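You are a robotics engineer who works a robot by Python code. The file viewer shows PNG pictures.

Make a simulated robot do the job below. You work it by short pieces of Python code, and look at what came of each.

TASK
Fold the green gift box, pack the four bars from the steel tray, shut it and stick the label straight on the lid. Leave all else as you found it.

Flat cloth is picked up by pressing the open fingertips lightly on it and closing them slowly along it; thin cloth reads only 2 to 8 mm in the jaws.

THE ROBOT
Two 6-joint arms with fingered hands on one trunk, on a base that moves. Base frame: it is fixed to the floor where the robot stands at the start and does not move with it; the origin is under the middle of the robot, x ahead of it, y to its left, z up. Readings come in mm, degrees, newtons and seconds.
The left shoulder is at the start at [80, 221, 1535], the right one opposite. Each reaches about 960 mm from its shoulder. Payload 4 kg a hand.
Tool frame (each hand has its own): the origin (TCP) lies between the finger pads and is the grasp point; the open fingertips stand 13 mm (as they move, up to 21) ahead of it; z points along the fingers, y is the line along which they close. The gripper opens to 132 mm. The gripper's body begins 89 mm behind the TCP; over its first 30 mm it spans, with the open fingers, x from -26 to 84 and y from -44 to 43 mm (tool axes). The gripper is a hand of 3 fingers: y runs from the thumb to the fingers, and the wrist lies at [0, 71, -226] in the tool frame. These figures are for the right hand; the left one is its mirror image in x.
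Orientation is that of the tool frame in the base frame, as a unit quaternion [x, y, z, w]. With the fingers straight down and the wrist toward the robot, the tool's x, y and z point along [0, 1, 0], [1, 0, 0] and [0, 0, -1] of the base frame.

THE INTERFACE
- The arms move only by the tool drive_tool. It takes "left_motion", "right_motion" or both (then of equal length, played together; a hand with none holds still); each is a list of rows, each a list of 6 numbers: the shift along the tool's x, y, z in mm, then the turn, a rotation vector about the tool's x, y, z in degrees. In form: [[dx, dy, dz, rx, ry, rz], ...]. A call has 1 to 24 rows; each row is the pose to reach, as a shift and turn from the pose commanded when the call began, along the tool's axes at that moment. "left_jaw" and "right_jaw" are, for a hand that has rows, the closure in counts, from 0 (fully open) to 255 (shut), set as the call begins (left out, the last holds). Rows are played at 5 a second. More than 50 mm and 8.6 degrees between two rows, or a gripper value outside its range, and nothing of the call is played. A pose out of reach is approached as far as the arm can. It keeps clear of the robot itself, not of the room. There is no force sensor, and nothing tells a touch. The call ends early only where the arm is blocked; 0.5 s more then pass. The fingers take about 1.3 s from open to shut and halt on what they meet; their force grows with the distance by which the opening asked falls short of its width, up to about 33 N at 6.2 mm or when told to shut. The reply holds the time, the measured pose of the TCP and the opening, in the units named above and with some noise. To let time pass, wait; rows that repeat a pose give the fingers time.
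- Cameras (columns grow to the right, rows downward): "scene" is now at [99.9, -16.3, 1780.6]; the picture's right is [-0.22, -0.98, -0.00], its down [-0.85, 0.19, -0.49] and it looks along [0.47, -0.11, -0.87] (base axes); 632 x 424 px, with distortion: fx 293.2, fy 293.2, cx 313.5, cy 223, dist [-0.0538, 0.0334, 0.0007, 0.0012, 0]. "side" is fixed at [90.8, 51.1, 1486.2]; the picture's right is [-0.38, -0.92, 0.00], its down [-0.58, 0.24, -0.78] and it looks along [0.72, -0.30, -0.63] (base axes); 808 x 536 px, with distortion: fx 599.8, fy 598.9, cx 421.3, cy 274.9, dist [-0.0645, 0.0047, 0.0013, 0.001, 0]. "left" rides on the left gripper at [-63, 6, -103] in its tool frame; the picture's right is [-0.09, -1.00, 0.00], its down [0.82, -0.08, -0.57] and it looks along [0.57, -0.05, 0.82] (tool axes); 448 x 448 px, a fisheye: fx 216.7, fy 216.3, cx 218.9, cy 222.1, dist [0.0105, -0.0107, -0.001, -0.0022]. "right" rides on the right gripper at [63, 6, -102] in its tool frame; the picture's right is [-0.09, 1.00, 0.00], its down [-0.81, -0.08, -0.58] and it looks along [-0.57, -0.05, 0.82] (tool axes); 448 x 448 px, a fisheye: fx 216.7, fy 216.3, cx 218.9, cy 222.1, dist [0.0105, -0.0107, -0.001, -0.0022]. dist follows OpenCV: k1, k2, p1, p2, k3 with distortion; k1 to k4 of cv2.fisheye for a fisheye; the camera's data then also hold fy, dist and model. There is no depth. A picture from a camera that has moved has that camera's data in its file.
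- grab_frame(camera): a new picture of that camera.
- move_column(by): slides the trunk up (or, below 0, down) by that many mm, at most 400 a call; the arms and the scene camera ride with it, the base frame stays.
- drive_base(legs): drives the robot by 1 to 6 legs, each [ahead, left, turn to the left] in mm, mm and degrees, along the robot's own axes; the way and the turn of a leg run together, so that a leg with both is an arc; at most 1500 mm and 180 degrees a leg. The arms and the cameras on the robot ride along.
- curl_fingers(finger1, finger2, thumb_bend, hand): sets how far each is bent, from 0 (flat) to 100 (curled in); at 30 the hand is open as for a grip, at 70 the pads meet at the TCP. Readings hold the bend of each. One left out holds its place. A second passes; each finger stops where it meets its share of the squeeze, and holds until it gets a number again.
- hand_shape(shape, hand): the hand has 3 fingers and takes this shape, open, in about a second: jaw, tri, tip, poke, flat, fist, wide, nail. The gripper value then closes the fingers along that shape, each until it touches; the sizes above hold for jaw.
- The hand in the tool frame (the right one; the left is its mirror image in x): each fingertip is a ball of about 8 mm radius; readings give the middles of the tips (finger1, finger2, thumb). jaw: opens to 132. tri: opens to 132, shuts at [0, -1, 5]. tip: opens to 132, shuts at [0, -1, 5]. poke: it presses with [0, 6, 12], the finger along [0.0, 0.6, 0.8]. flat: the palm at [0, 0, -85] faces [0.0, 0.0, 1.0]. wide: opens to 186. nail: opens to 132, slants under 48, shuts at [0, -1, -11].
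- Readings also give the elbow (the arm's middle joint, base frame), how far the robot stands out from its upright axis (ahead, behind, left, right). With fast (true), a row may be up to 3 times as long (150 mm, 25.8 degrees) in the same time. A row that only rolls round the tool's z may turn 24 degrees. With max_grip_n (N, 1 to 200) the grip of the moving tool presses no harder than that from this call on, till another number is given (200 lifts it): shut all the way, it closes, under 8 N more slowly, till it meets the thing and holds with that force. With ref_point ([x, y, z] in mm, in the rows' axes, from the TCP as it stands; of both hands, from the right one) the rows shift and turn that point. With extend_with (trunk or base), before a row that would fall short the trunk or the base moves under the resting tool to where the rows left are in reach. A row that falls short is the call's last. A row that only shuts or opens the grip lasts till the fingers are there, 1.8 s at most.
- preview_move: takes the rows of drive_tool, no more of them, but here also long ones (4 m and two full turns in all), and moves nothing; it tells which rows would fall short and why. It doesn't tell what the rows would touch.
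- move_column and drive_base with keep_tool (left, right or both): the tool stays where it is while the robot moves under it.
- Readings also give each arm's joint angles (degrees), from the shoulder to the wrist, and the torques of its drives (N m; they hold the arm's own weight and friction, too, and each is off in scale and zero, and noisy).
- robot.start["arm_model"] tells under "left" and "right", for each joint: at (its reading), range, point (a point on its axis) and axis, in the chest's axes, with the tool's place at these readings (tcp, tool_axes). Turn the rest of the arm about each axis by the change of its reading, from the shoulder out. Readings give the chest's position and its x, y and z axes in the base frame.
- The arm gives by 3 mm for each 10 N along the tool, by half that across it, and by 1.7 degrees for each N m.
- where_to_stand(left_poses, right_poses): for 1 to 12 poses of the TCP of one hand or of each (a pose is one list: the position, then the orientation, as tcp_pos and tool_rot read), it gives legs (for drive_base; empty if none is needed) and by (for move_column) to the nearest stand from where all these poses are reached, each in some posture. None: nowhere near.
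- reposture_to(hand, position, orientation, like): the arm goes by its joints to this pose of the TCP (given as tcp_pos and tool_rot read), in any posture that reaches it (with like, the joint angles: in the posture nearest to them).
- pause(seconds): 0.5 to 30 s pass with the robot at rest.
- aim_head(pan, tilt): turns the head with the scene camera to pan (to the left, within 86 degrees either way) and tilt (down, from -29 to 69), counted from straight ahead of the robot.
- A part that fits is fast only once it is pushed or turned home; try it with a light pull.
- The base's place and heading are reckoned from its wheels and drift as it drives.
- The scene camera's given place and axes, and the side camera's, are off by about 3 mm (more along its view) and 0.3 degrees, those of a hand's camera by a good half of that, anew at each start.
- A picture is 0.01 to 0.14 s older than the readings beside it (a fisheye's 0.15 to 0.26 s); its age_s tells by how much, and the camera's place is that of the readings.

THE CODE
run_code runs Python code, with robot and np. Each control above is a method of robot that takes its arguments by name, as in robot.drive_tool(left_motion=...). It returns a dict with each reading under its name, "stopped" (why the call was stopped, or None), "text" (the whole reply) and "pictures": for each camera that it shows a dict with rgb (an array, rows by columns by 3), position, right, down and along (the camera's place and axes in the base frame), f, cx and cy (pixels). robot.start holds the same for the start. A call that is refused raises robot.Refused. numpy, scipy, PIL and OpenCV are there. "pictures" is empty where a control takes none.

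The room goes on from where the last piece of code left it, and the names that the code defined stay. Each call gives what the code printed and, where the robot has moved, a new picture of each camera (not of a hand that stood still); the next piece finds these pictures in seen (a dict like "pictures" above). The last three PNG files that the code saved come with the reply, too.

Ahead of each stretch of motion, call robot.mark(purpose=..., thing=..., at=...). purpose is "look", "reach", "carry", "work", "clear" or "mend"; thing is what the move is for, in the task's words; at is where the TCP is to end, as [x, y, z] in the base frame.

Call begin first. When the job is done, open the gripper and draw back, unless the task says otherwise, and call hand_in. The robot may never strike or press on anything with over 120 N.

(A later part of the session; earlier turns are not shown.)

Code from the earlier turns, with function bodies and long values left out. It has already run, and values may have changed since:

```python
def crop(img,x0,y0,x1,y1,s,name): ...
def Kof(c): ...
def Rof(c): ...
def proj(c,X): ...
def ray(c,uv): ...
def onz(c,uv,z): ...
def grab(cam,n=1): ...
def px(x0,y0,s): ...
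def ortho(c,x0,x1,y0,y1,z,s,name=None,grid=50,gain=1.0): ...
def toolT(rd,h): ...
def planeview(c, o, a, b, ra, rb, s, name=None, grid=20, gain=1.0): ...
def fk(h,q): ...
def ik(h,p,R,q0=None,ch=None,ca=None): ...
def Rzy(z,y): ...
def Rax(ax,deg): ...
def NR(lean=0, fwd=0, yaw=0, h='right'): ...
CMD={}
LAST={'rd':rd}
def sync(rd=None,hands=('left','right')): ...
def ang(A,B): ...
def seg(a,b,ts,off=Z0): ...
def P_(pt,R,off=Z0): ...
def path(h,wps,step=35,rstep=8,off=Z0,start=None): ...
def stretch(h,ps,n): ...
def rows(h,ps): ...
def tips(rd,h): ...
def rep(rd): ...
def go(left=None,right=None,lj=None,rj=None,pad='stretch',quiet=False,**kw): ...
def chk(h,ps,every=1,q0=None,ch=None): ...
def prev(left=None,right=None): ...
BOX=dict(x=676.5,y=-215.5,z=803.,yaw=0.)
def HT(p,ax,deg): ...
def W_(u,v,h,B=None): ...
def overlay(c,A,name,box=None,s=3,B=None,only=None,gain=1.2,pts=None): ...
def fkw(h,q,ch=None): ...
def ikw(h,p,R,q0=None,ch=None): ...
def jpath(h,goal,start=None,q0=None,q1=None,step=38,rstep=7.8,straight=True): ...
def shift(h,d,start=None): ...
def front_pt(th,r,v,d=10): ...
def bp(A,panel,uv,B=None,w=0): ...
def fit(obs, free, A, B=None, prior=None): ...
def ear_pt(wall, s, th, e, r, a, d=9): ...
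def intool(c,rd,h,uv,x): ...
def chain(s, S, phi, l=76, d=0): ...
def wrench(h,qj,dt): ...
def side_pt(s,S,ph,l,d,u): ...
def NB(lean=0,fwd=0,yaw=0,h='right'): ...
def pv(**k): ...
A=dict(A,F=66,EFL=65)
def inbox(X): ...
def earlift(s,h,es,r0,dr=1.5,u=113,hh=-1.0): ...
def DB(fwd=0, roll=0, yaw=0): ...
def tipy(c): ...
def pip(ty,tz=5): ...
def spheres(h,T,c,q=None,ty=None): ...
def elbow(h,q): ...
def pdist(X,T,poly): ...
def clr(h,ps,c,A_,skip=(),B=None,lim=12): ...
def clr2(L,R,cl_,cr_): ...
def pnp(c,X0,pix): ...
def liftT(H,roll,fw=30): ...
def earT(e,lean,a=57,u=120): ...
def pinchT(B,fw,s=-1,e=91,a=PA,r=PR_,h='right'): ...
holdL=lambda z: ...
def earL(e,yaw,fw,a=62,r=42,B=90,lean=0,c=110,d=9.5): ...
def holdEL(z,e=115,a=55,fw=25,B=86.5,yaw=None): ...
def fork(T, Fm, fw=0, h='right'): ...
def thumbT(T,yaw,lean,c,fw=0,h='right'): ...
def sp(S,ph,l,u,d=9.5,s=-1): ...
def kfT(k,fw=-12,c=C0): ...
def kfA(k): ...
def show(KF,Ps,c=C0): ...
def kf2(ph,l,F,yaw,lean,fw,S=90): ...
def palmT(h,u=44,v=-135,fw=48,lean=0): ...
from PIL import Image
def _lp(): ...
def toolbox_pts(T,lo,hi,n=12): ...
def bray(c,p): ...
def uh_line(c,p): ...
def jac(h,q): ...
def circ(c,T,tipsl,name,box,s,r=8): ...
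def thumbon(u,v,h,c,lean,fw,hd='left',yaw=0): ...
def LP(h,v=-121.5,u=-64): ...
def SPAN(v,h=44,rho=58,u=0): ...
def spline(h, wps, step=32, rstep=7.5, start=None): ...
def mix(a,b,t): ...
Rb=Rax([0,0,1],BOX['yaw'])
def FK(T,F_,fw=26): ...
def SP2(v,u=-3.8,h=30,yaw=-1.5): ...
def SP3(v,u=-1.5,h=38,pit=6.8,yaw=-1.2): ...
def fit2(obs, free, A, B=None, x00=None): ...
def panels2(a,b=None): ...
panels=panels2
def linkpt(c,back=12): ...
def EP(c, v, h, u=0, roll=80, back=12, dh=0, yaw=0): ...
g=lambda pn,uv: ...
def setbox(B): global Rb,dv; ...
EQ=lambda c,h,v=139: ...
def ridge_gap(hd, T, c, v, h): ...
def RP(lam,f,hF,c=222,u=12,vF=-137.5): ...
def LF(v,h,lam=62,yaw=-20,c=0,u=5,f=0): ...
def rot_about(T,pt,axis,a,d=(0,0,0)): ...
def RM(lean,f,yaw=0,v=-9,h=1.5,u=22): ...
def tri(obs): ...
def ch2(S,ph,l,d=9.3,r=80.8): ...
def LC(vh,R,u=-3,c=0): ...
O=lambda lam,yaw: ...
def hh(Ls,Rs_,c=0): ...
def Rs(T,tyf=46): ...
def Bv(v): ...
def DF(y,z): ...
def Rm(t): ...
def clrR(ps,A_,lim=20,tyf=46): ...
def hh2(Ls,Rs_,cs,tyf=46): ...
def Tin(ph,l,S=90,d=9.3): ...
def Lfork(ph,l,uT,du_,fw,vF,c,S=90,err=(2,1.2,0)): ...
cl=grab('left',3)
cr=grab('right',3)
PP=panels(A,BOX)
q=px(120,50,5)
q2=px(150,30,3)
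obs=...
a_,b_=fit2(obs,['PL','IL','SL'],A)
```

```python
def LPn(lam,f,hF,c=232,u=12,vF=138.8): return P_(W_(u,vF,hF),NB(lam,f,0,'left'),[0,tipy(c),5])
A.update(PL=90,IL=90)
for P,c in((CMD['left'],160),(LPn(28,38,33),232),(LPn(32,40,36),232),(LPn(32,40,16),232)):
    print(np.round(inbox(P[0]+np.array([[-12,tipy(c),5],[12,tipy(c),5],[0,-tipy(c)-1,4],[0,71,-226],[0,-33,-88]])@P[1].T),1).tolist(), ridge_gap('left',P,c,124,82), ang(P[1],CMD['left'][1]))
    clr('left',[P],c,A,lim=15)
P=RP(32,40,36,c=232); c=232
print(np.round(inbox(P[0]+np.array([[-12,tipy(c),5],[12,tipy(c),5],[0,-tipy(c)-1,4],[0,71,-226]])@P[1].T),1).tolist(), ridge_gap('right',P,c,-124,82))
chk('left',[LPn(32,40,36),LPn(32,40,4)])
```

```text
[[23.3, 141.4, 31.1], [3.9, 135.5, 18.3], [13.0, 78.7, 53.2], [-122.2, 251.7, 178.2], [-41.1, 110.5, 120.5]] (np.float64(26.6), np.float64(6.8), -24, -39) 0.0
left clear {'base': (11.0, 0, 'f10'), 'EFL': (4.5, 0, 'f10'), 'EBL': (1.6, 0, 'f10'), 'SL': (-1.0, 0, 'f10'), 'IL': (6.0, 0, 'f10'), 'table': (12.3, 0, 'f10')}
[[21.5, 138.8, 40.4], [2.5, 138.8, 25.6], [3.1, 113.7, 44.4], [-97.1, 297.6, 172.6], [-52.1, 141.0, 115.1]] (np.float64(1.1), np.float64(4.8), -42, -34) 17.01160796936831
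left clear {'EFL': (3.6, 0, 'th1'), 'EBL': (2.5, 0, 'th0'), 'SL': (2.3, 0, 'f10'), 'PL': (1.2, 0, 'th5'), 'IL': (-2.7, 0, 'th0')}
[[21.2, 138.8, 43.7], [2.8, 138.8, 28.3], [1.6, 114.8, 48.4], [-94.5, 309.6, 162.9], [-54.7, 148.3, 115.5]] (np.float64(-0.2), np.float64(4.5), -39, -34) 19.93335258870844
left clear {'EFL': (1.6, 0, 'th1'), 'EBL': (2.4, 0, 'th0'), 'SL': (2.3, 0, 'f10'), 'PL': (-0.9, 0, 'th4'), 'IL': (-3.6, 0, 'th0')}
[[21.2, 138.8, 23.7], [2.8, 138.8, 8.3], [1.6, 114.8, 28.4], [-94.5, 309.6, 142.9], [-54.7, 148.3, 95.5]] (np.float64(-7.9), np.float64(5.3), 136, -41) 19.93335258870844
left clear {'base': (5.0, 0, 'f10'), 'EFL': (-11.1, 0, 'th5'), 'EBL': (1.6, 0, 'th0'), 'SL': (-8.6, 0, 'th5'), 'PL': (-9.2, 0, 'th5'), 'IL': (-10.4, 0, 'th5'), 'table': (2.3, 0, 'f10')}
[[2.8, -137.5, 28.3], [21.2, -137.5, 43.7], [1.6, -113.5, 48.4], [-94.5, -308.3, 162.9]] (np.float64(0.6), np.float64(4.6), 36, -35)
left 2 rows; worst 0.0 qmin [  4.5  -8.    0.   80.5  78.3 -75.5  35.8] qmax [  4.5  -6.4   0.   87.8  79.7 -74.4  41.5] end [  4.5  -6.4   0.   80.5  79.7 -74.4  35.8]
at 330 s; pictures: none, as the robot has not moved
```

```python
P0=CMD['left']; P1=LPn(32,40,38)
F0=P0[0]+P0[1]@[0,tipy(160),5]; F1=P1[0]+P1[1]@[0,tipy(232),5]
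pC=[]
for t,c in((.2,190),(.42,220),(.65,232),(.85,232),(1,232)):
    R=mix(P0,P1,t) if np.shape(mix(P0,P1,t))==(3,3) else mix(P0,P1,t)[1]
    pC.append(P_(F0+(F1-F0)*t,R,[0,tipy(c),5]))
for P in pC: print(np.round(inbox(P[0]),1))
robot.mark(purpose='work',thing='green gift box: press the left inner wall out against the ears',at=[float(x) for x in pC[-1][0]])
rd=go(left=pC,lj=232,max_grip_n=12)
print(inbox(tips(rd,'left')), inbox(tips(rd,'right')))
sc=grab('scene',3); cl=grab('left',3); cr=grab('right',3)
overlay(cl,A,'b.png',s=2)
overlay(cr,A,'c.png',s=2,gain=1.6)
overlay(cr,None,'a.png',box=(120,50,260,250),s=5,gain=1.8)
```

```text
[[  8.6 117.9  41.4]]
[[  7.5 125.4  40.9]]
[[  6.6 128.7  42.5]]
[[  5.4 129.2  45.1]]
[[  4.5 129.6  46.9]]
t 332.6 stopped None chest [131.8, -214.5, 1439.5]
left tcp [ 637.4 -139.2  849.2] err [2.2 1.5 0.3] aerr [-0.   0.   0.2] w 25.5 q [4.7, -8.7, 0.0, 88.8, 78.3, -75.6, 41.6]
   tips [[653.6, -124.7, 847.4], [635.3, -126.7, 832.1], [633.8, -156.6, 855.7]] local [[-12.2, 17.7, 3.8], [11.7, 17.3, 3.9], [-0.2, -18.8, 2.0]] tq [1.77, 5.36, -0.74, 11.41, 1.7, -0.64, -0.1]
right tcp [ 643.1 -252.2  901.6] err [ 0.8 -2.2  2.8] aerr [-0.1 -0.3  0.1] w 132.2 q [2.4, 10.9, 0.0, 75.6, 38.2, -86.7, -108.4]
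   tips [[618.4, -230.4, 946.8], [645.2, -236.3, 944.2], [663.1, -276.9, 814.7]] local [[12.1, 52.7, 14.2], [-12.4, 43.5, 5.6], [0.3, -92.3, -7.1]] tq [-0.57, 10.56, -0.61, 4.0, -0.58, 0.13, -0.04]
[[ 24.2 144.   45.4]
 [  5.8 143.5  30.1]
 [  1.7 113.9  53.7]] [[-20.   41.7 144.8]
 [  6.2  33.5 142.2]
 [ 20.5  -8.5  12.7]]
at 333 s; pictures: scene, left, side, b.png, c.png, a.png
```

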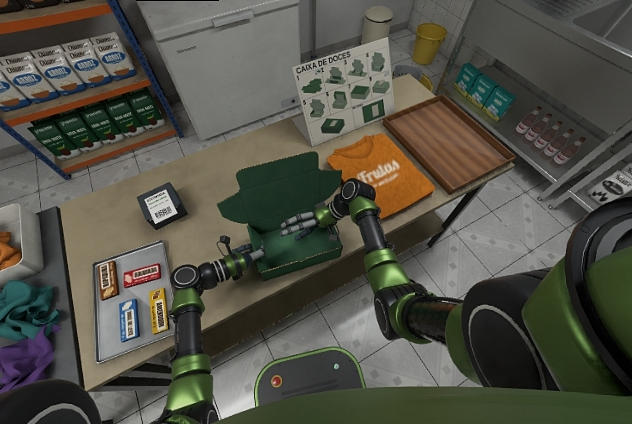

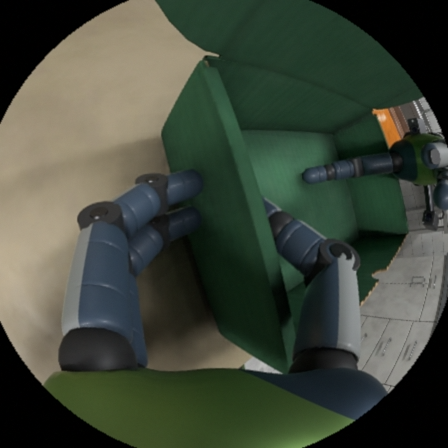

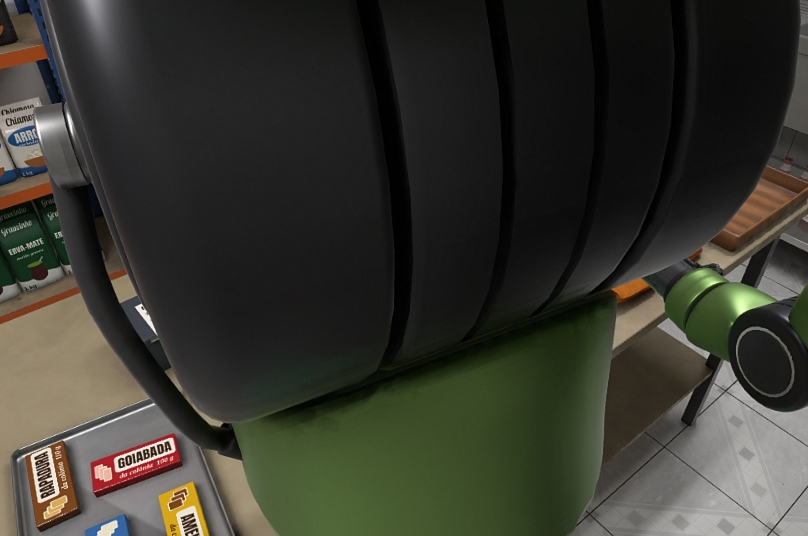

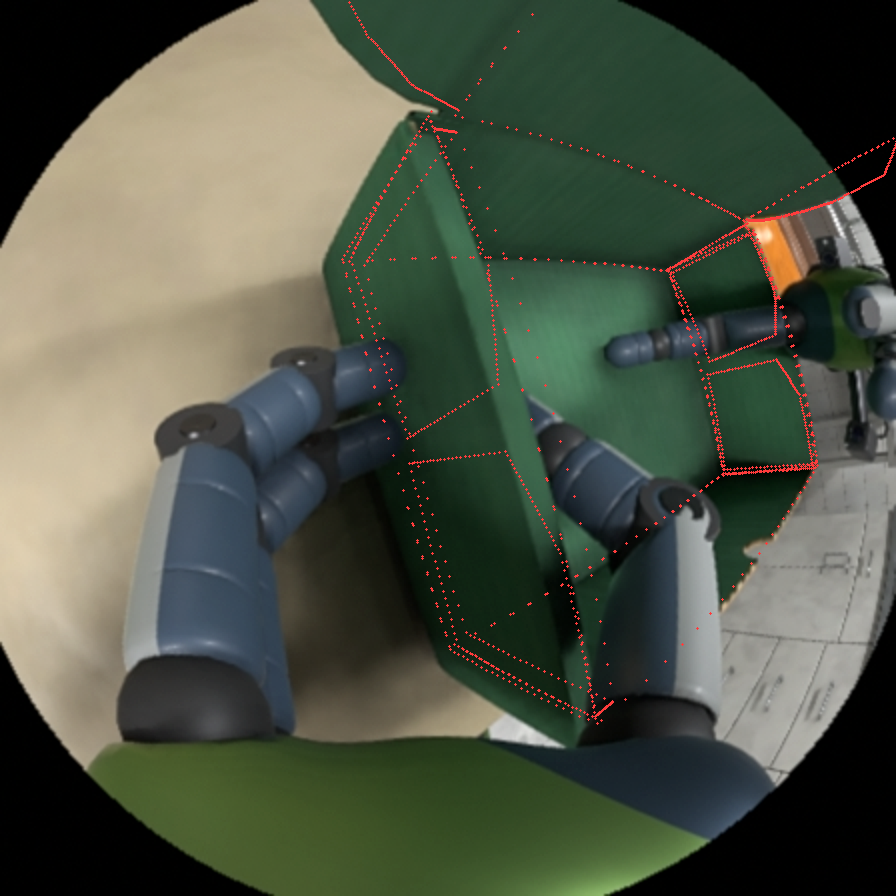

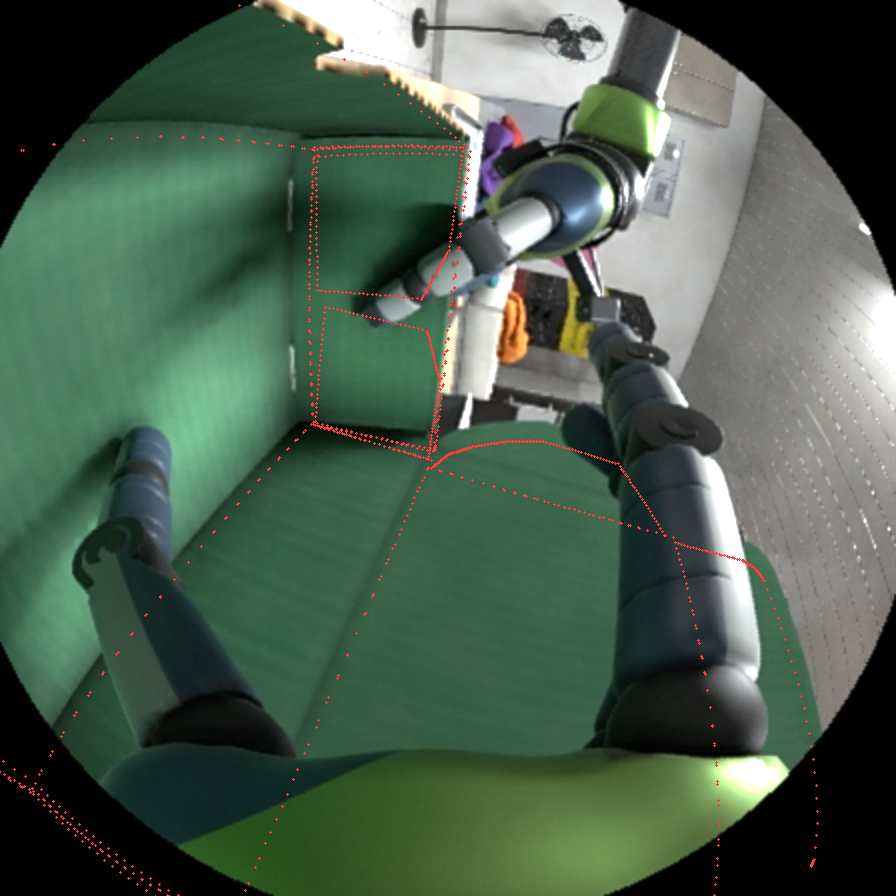

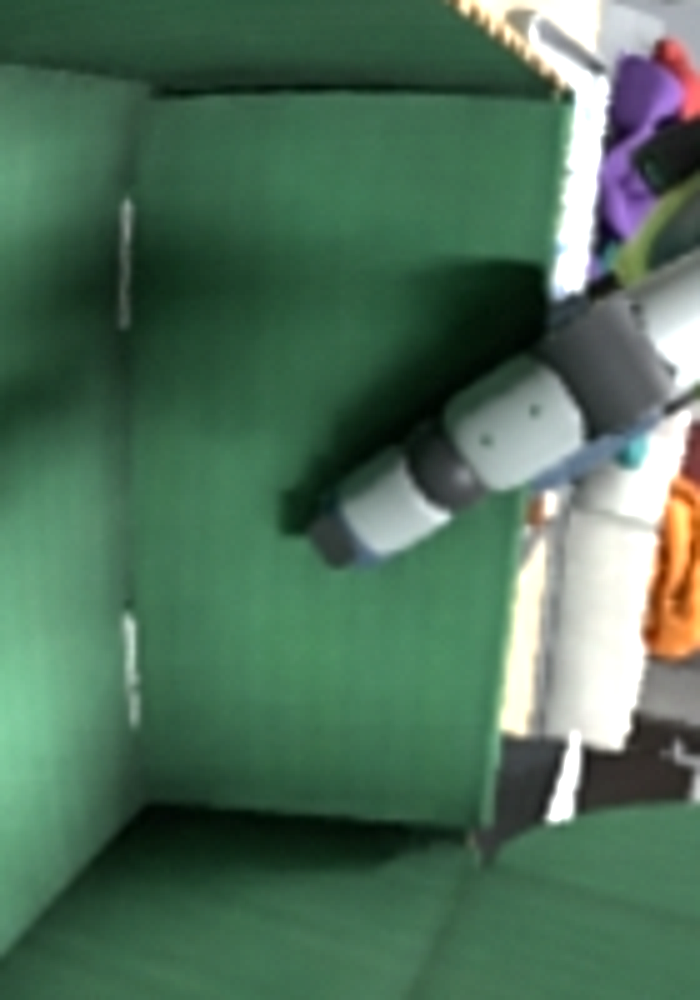

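```python
h2=px(0,0,2); q=px(120,50,5)
PP=panels(A,BOX)
for k in('base','F','B','L','DL','DR','T','SR'):
    T,poly=PP[k]; print(k,np.round((np.asarray(poly)-T[:3,3])@T[:3,:3],1)[:,:2].tolist())
for p in((128,200),(125,328),(130,613),(135,722),(150,93),(148,803)):
    print(p,np.round(inbox(onz(cr,q(*p),803.5)),1))
overlay(sc,A,'a.png',box=(190,140,370,290),s=5)
overlay(cl,None,'b.png',s=2,gain=1.6)
print(np.round(inbox(cr['position'])),np.round(inbox(cl['position'])))
```

```text
base [[-81.0, -127.5], [81.0, -127.5], [81.0, 127.5], [-81.0, 127.5]]
F [[-81.0, -125.0], [-160.0, -125.0], [-160.0, 125.0], [-81.0, 125.0]]
B [[81.0, -125.0], [160.0, -125.0], [160.0, 125.0], [81.0, 125.0]]
L [[160.0, -117.0], [319.0, -117.0], [319.0, 117.0], [160.0, 117.0]]
DL [[162.0, 117.0], [168.0, 135.0], [181.0, 152.0], [203.0, 171.0], [229.0, 186.0], [288.0, 186.0], [312.0, 117.0]]
DR [[162.0, -117.0], [168.0, -135.0], [181.0, -152.0], [203.0, -171.0], [229.0, -186.0], [288.0, -186.0], [312.0, -117.0]]
T [[319.0, -112.0], [376.0, -112.0], [387.0, -107.0], [391.0, -97.0], [391.0, 97.0], [387.0, 107.0], [376.0, 112.0], [319.0, 112.0]]
SR [[-82.5, -127.5], [82.5, -127.5], [82.5, -207.5], [-82.5, -207.5]]
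(128, 200) [[-64.1 103.7   1.5]]
(125, 328) [[-38.6 104.1   1.5]]
(130, 613) [[ 21.5 104.8   1.5]]
(135, 722) [[ 47.  104.6   1.5]]
(150, 93) [[-86.1 109.4   1.5]]
(148, 803) [[ 69.5 108.    1.5]]
[[-58. -84. 115.]] [[  1. 190. 151.]]
at 333 s; pictures: a.png, b.png
```

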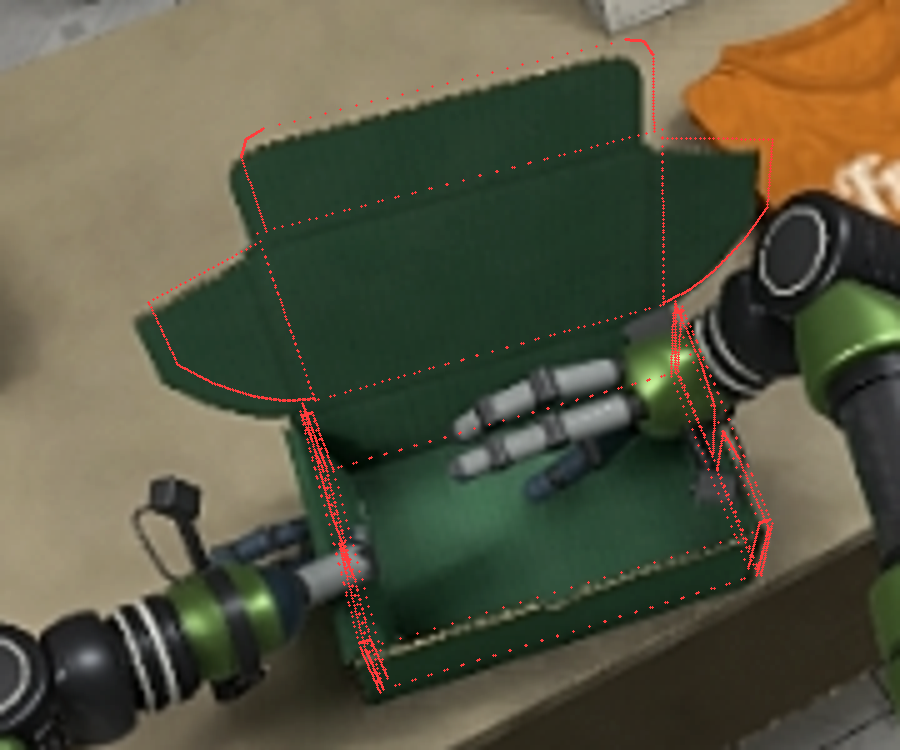

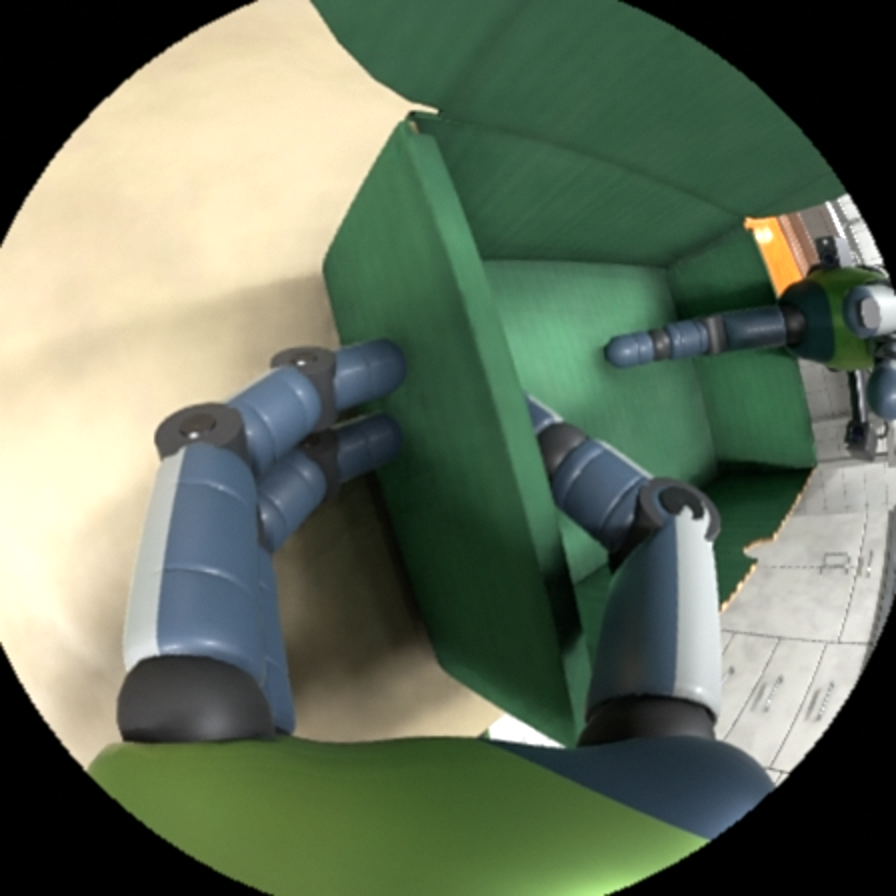

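```python
s5=px(190,140,5)
obs=[(cl,'SL',(82.5,127.5),h2(326,265)),(cl,'SL',(-82.5,127.5),h2(445,661)),(cl,'SL',(82.5,208.3),h2(408,123)),
     (cl,'base',(79.5,-119),h2(667,267)),(cl,'base',(-79.5,-119),h2(719,463)),(cl,'base',((79.5,-119),(79.5,119)),h2(560,259)),
     (cl,'B',(160,-119),h2(745,218)),(cl,'F',(-160,-119),h2(814,467)),
     (cr,'base',((-79.5,-119),(-79.5,119)),h2(150,122)),(cr,'base',((79.5,-119),(79.5,119)),h2(220,505)),(cr,'base',((79.5,-119),(79.5,119)),h2(270,448)),
     (cr,'B',((160,-119),(160,119)),h2(360,630)),(cr,'B',((160,-119),(160,119)),h2(400,530))]
a_,b_=fit2(obs,['x','y','yaw','SL','F','B'],A)
a2,b2=fit2(obs,['x','y','yaw','SL','F','B','rol','z'],A)
a2.update(PL=100,IL=65)
overlay(cl,a2,'b.png',s=2,gain=1.6,B=b2); overlay(cr,a2,'c.png',s=2,gain=1.6,B=b2);overlay(sc,a2,'a.png',box=(190,140,370,290),s=5,B=b2)
```

```text
{'x': 640.9, 'y': -267.7, 'yaw': 6.9, 'SL': 87.4, 'F': 87.2, 'B': 86.1} rms 2.52 max 5.7
{'x': 640.9, 'y': -266.5, 'yaw': 6.8, 'SL': 89.8, 'F': 87.9, 'B': 86.7, 'rol': -1.1, 'z': 802.9} rms 2.25 max 5.7
at 333 s; pictures: b.png, c.png, a.png
```

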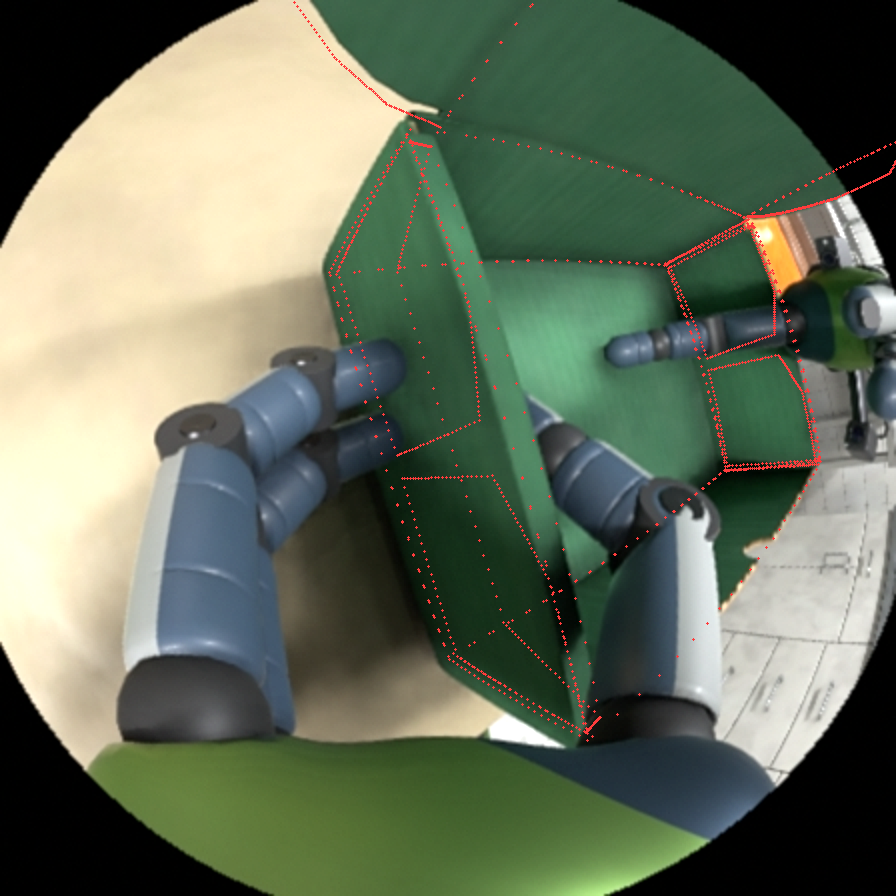

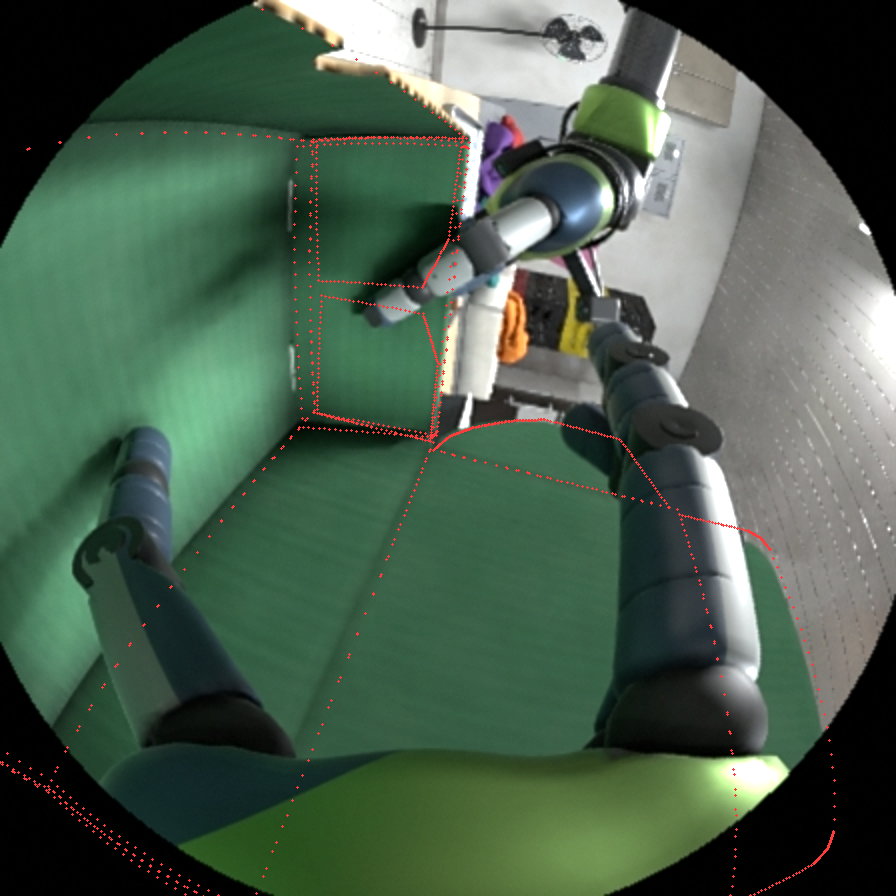

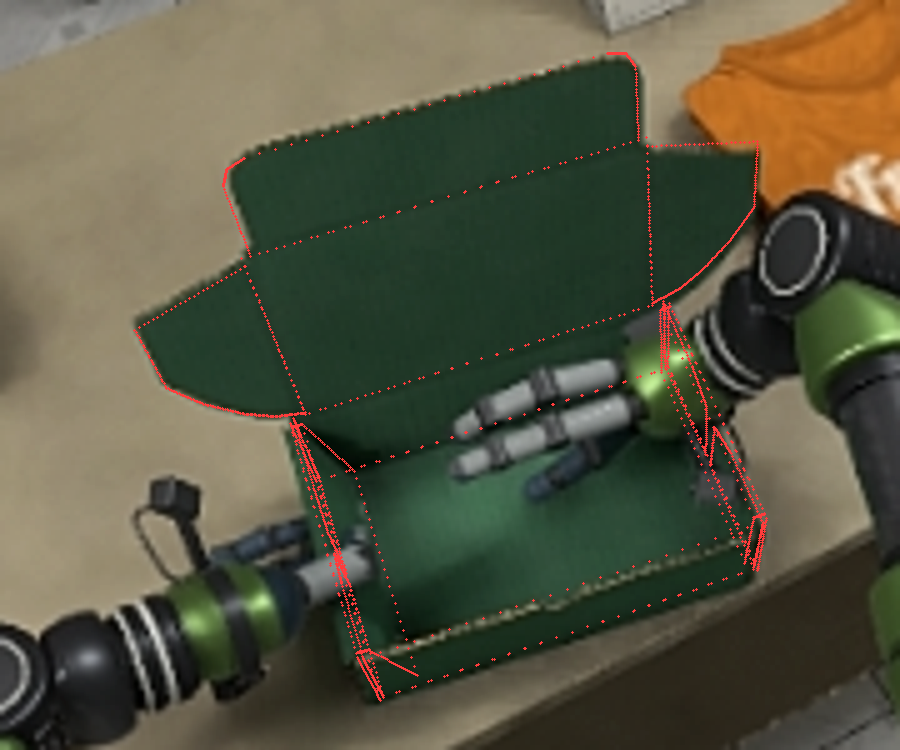

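```python
BOX.update(x=640.7,y=-266.3,yaw=6.8); setbox(BOX); du=Rb@np.array([1.,0,0]); A.update(F=88,B=86.5)
print(BOX, np.round(inbox(tips(LAST['rd'],'left')),1), np.round(inbox(CMD['left'][0]+CMD['left'][1]@[0,0,5]),1))
def LT(lam,f,h,u=10,v=123): return P_(W_(u,v,h),NB(lam,f,0,'left'),[0,0,5])
P1=LT(3,35,28,u=10,v=121.5)
clr('left',[P1],232,A,lim=15); print(ridge_gap('left',P1,232,124,82)); hh2([P1],[toolT(LAST['rd'],'right')],232,50)
pD=path('left',[P1],step=5,rstep=6,off=np.array([0,0,5.])); chk('left',pD)
robot.mark(purpose='work',thing='green gift box: press the left inner wall out against the ears',at=[float(x) for x in pD[-1][0]])
rd=go(left=pD,lj=245,max_grip_n=16)
print(inbox(tips(rd,'left')), inbox(tips(rd,'right')))
sc=grab('scene',3); cl=grab('left',3); cr=grab('right',3)
overlay(cl,A,'b.png',s=2)
overlay(cr,A,'c.png',s=2,gain=1.6)
overlay(cr,None,'a.png',box=(120,50,260,250),s=5,gain=1.8)
```

```text
{'x': 640.7, 'y': -266.3, 'z': 802.0, 'yaw': 6.8} [[ 29.6 139.1  45.4]
 [ 11.2 139.2  30.1]
 [  6.1 109.7  53.7]] [[ 12.1 122.7  43.7]]
left clear {'base': (13.0, 0, 'f10'), 'EFL': (2.7, 0, 'f10'), 'EBL': (1.4, 0, 'f20'), 'SL': (-1.1, 0, 'f20'), 'PL': (14.4, 0, 'palm'), 'IL': (3.9, 0, 'th0'), 'table': (14.5, 0, 'f10')}
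(np.float64(23.9), np.float64(6.5), -63, -39)
hands (58.1, 0, 'palm', 'f10')
left 6 rows; worst 0.0 qmin [-16.  -12.4   0.   91.8  38.6 -69.8  46.2] qmax [  1.7 -10.    0.   99.9  74.1 -47.7  83. ] end [-16.  -11.8   0.   99.9  38.6 -47.7  83. ]
t 334.4 stopped None chest [129.3, -215.0, 1441.0]
left tcp [ 639.1 -144.3  844.4] err [ 5.7  0.2 10.3] aerr [-0.3 -0.7  0.1] w 23.5 q [-15.6, -12.0, 0.0, 101.3, 38.9, -48.3, 82.8]
   tips [[649.7, -127.1, 847.2], [630.4, -128.2, 833.6], [641.2, -159.9, 844.6]] local [[-11.9, 16.0, 4.1], [11.7, 17.3, 3.9], [-0.2, -15.7, 0.9]] tq [-0.89, -2.18, -0.56, -1.79, 0.5, -1.98, 1.54]
right tcp [ 642.7 -252.1  901.4] err [ 0.4 -2.1  2.6] aerr [ 0.1 -0.3 -0.1] w 132.8 q [2.4, 11.1, 0.0, 75.2, 38.3, -86.5, -108.6]
   tips [[618.0, -230.3, 946.6], [644.8, -236.3, 944.1], [662.2, -276.5, 813.9]] local [[12.1, 52.7, 14.2], [-12.4, 43.5, 5.6], [0.9, -92.7, -6.7]] tq [-0.55, 11.04, -0.62, 4.1, -0.38, -0.08, -0.05]
[[ 25.4 137.1  45.2]
 [  6.1 138.3  31.6]
 [ 13.1 105.6  42.6]] [[-18.2  38.4 144.6]
 [  7.7  29.3 142.1]
 [ 20.2 -12.7  11.9]]
at 334 s; pictures: scene, left, side, b.png, c.png, a.png
```

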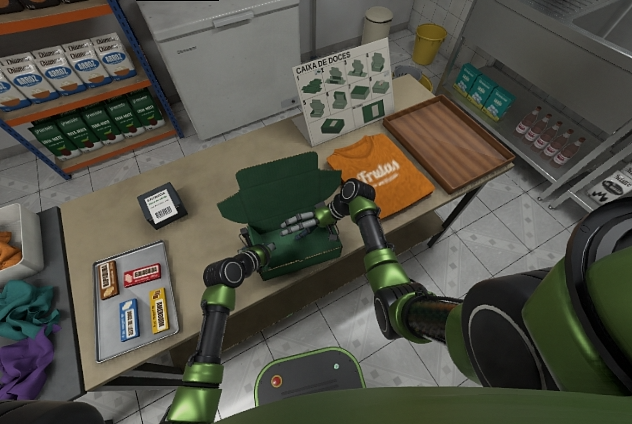

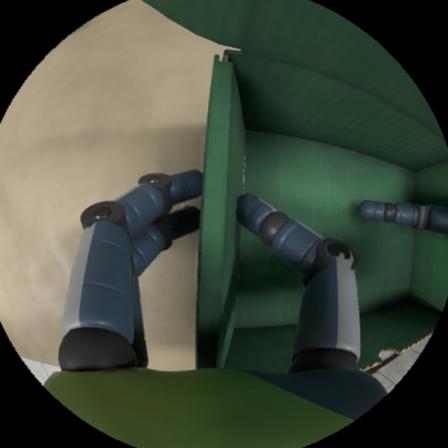

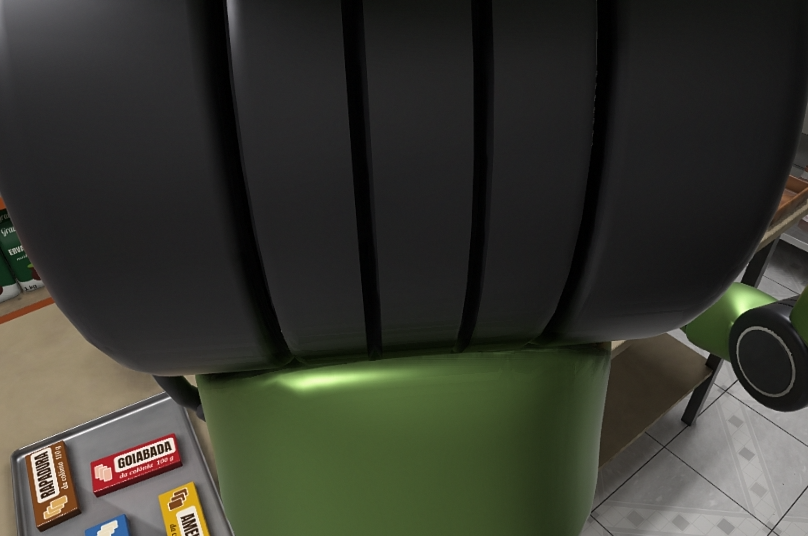

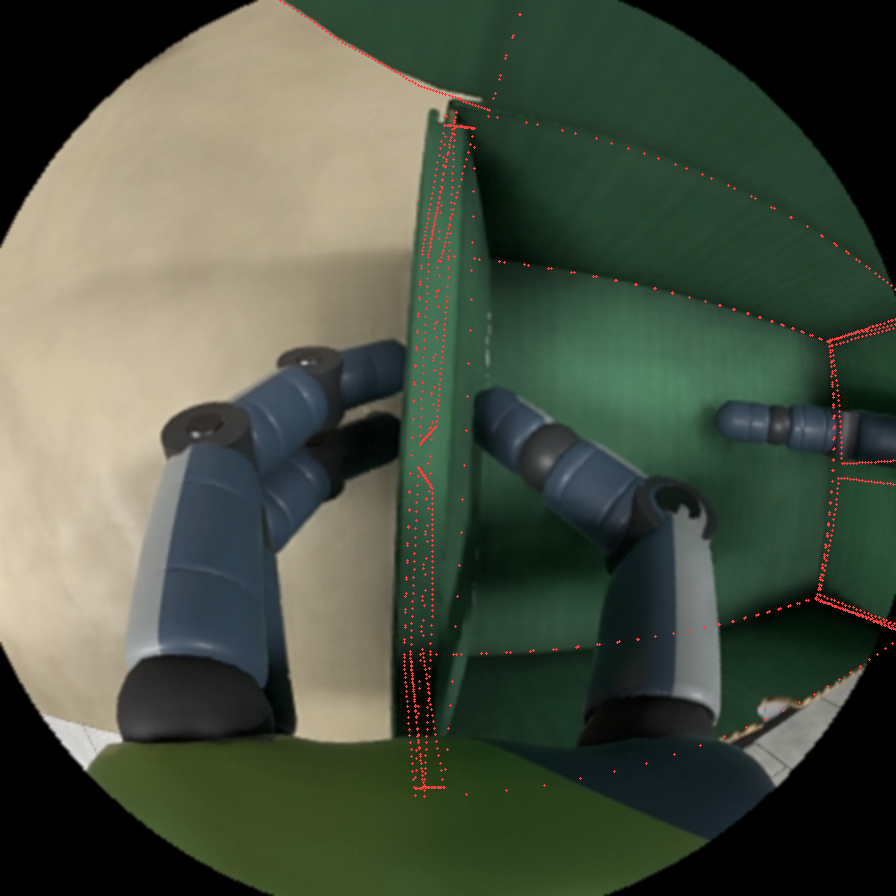

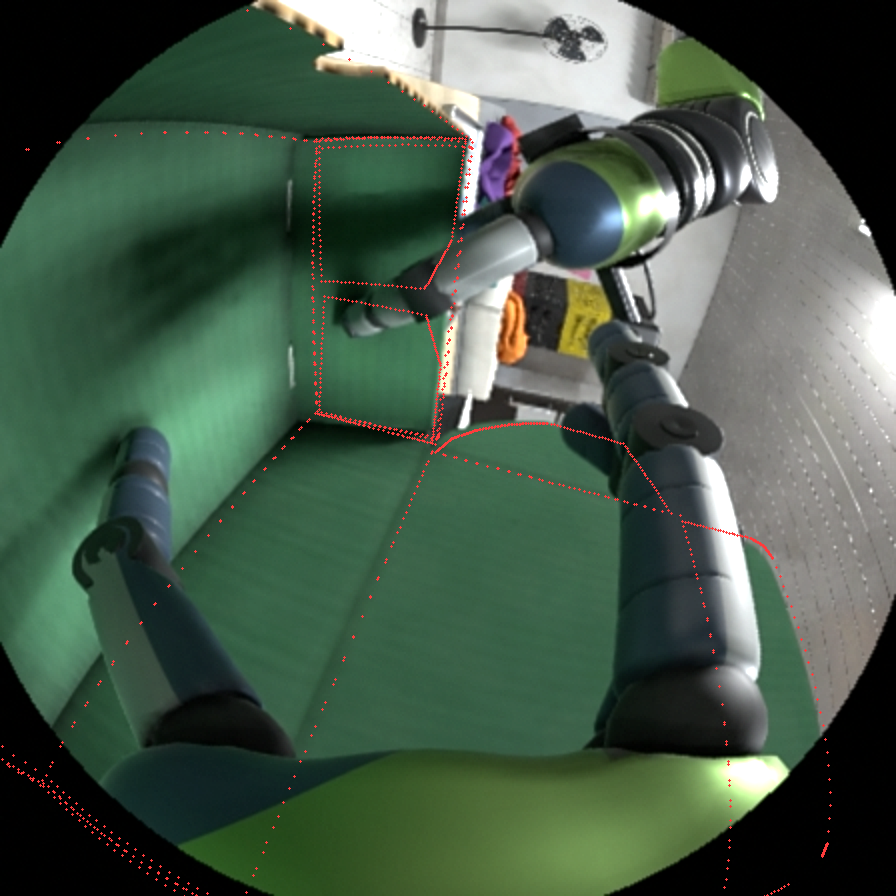

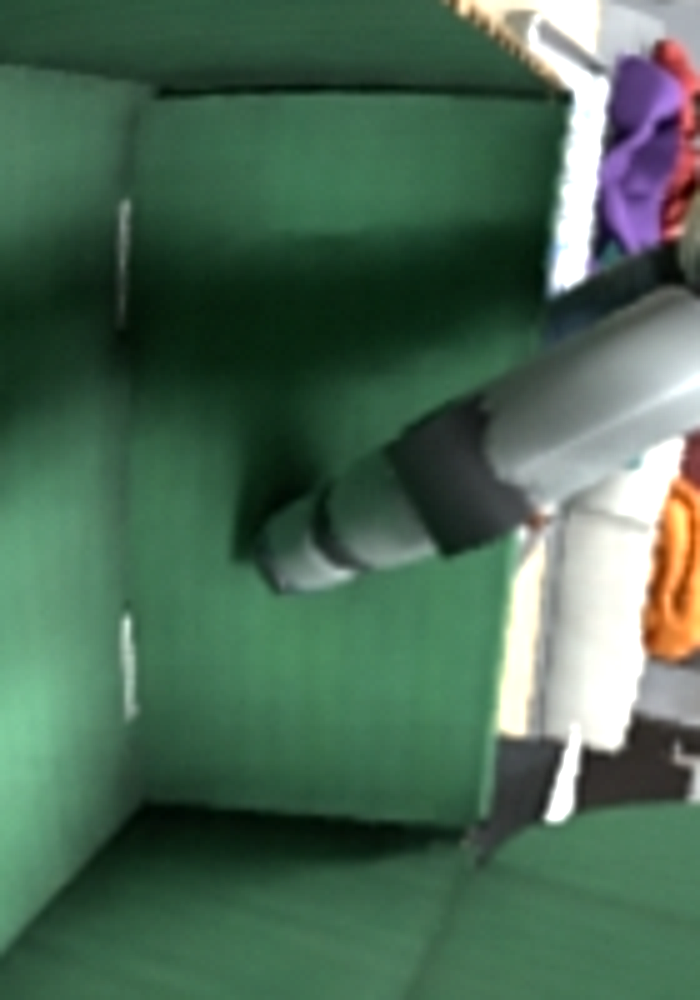

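```python
pE=[LT(3,35,34,u=11,v=121.5),LT(4,35,39,u=12,v=121.5),LT(7,35,41,u=12,v=121.5),LT(10,35,42,u=12,v=121.5)]
robot.mark(purpose='work',thing='green gift box: press the left inner wall out against the ears',at=[float(x) for x in pE[-1][0]])
rd=go(left=pE,lj=255,max_grip_n=33)
print(inbox(tips(rd,'left')), inbox(tips(rd,'right')))
sc=grab('scene',3); cl=grab('left',3); cr=grab('right',3)
overlay(cl,A,'b.png',s=2)
overlay(cr,A,'c.png',s=2,gain=1.6)
overlay(cr,None,'a.png',box=(120,50,260,250),s=5,gain=1.8)
```

```text
t 335.7 stopped None chest [131.3, -215.4, 1441.0]
left tcp [ 637.3 -142.1  847.9] err [ 2.   1.6 -0.1] aerr [ 0.2  0.1 -0.1] w 18.5 q [-10.2, -12.2, 0.0, 101.0, 50.3, -53.7, 72.6]
   tips [[648.9, -129.3, 851.2], [629.1, -131.5, 836.9], [637.6, -152.1, 849.6]] local [[-12.5, 12.0, 2.7], [12.0, 12.2, 3.0], [-0.3, -10.1, -0.2]] tq [-0.82, 6.1, -0.71, 12.55, 1.69, 0.27, -0.12]
right tcp [ 642.7 -253.9  901.8] err [ 0.4 -3.9  3. ] aerr [-0.4 -0.1 -0.3] w 132.3 q [2.4, 10.9, 0.0, 75.8, 37.8, -86.9, -108.1]
   tips [[618.3, -231.7, 946.9], [645.0, -237.7, 944.3], [662.5, -278.9, 815.5]] local [[12.1, 52.7, 14.2], [-12.4, 43.5, 5.6], [0.1, -91.7, -6.8]] tq [-1.4, 9.95, -0.67, 3.52, -0.46, 0.31, -0.1]
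[[ 24.3 135.   49.2]
 [  4.4 135.3  34.9]
 [ 10.4 113.8  47.6]] [[-18.2  37.1 144.9]
 [  7.7  27.9 142.3]
 [ 20.1 -15.   13.5]]
at 336 s; pictures: scene, left, side, b.png, c.png, a.png
```

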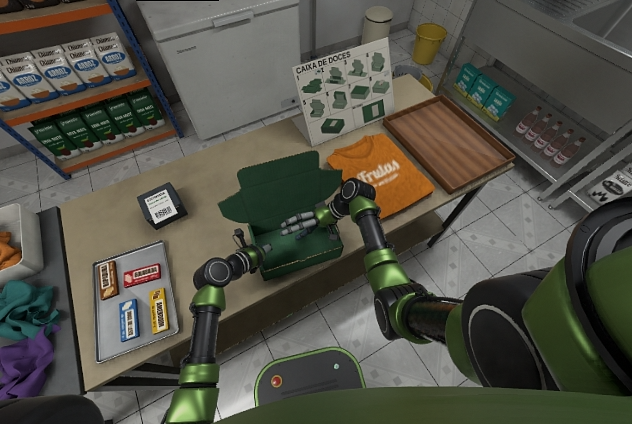

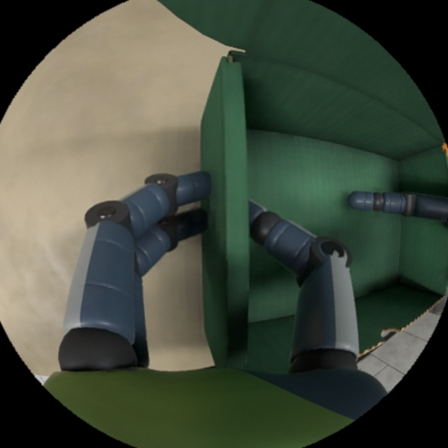

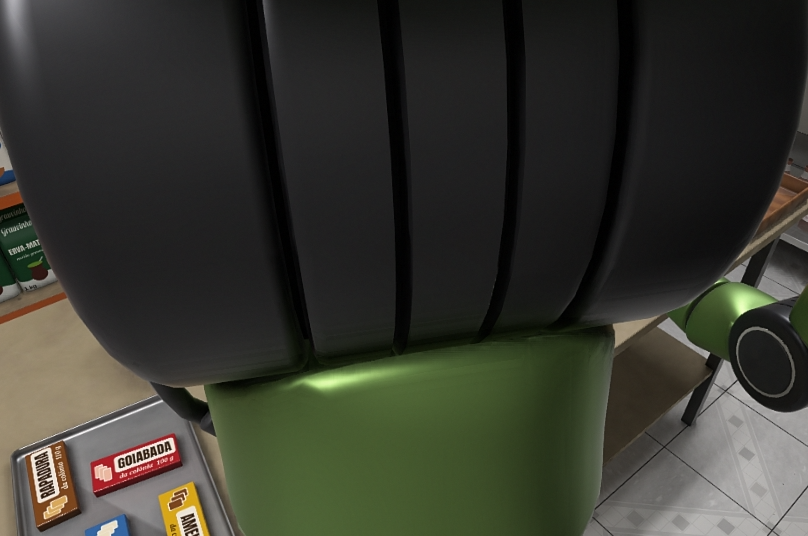

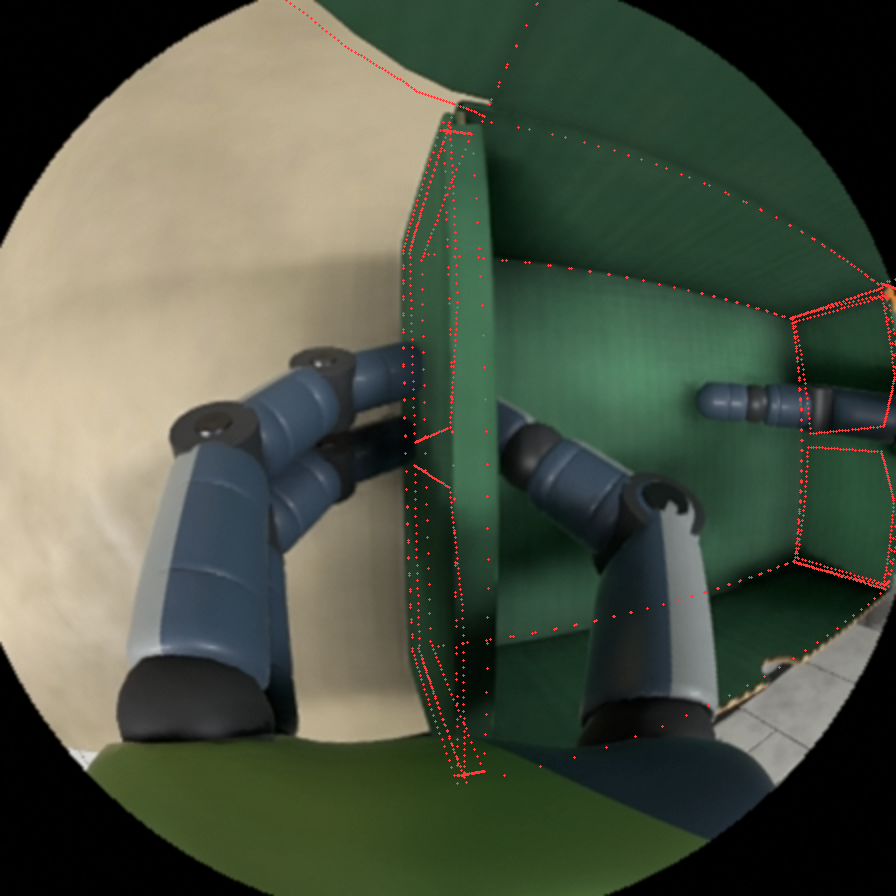

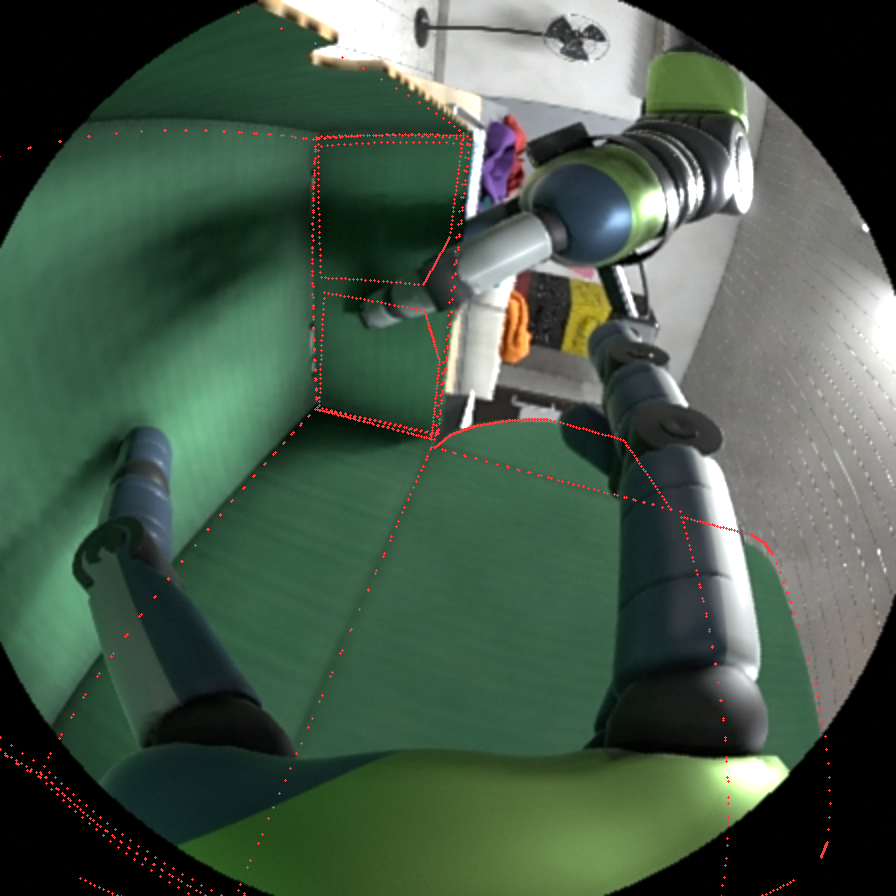

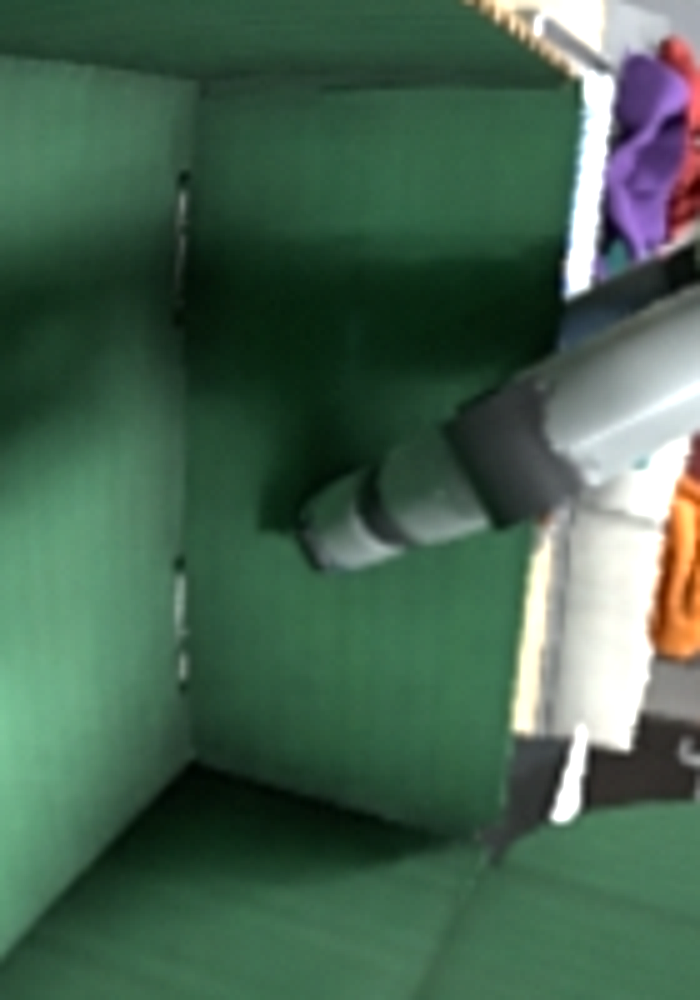

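```python
cr=grab('right',8); cl=grab('left',8)
def zoom(c,box,s,name,gain=2.0,gam=1.0):
    x0,y0,x1,y1=box; im=np.array(Image.fromarray(c['rgb'][y0:y1,x0:x1]).resize(((x1-x0)*s,(y1-y0)*s),Image.LANCZOS)).astype(float)/255
    im=np.clip(im*gain,0,1)**gam; Image.fromarray((im*255).astype(np.uint8)).save(name)
zoom(cr,(135,70,180,200),8,'a.png',2.2,.8)
zoom(cl,(205,35,265,95),14,'b.png',2.0,.8)
zoom(cl,(370,130,448,300),6,'c.png',2.0,.8)
print(LAST['rd']['text'][:300])
```

```text
clock: 335.7
left_tcp_pos: [637.3, -142.1, 847.9]
left_tool_rot: [-0.029, 0.95, -0.064, 0.303]
left_width: 18.5
left_shape: jaw
left_bend: [69.0, 69.0, 66.0]
left_fingertips: [[-12.5, 12.0, 2.7], [12.0, 12.2, 3.0], [-0.3, -10.1, -0.2]]
left_joint angles: [-10.2, -12.2, 0.0, 101.0, 50.3, -53.7, 72.6]
at 336 s; pictures: a.png, b.png, c.png
```

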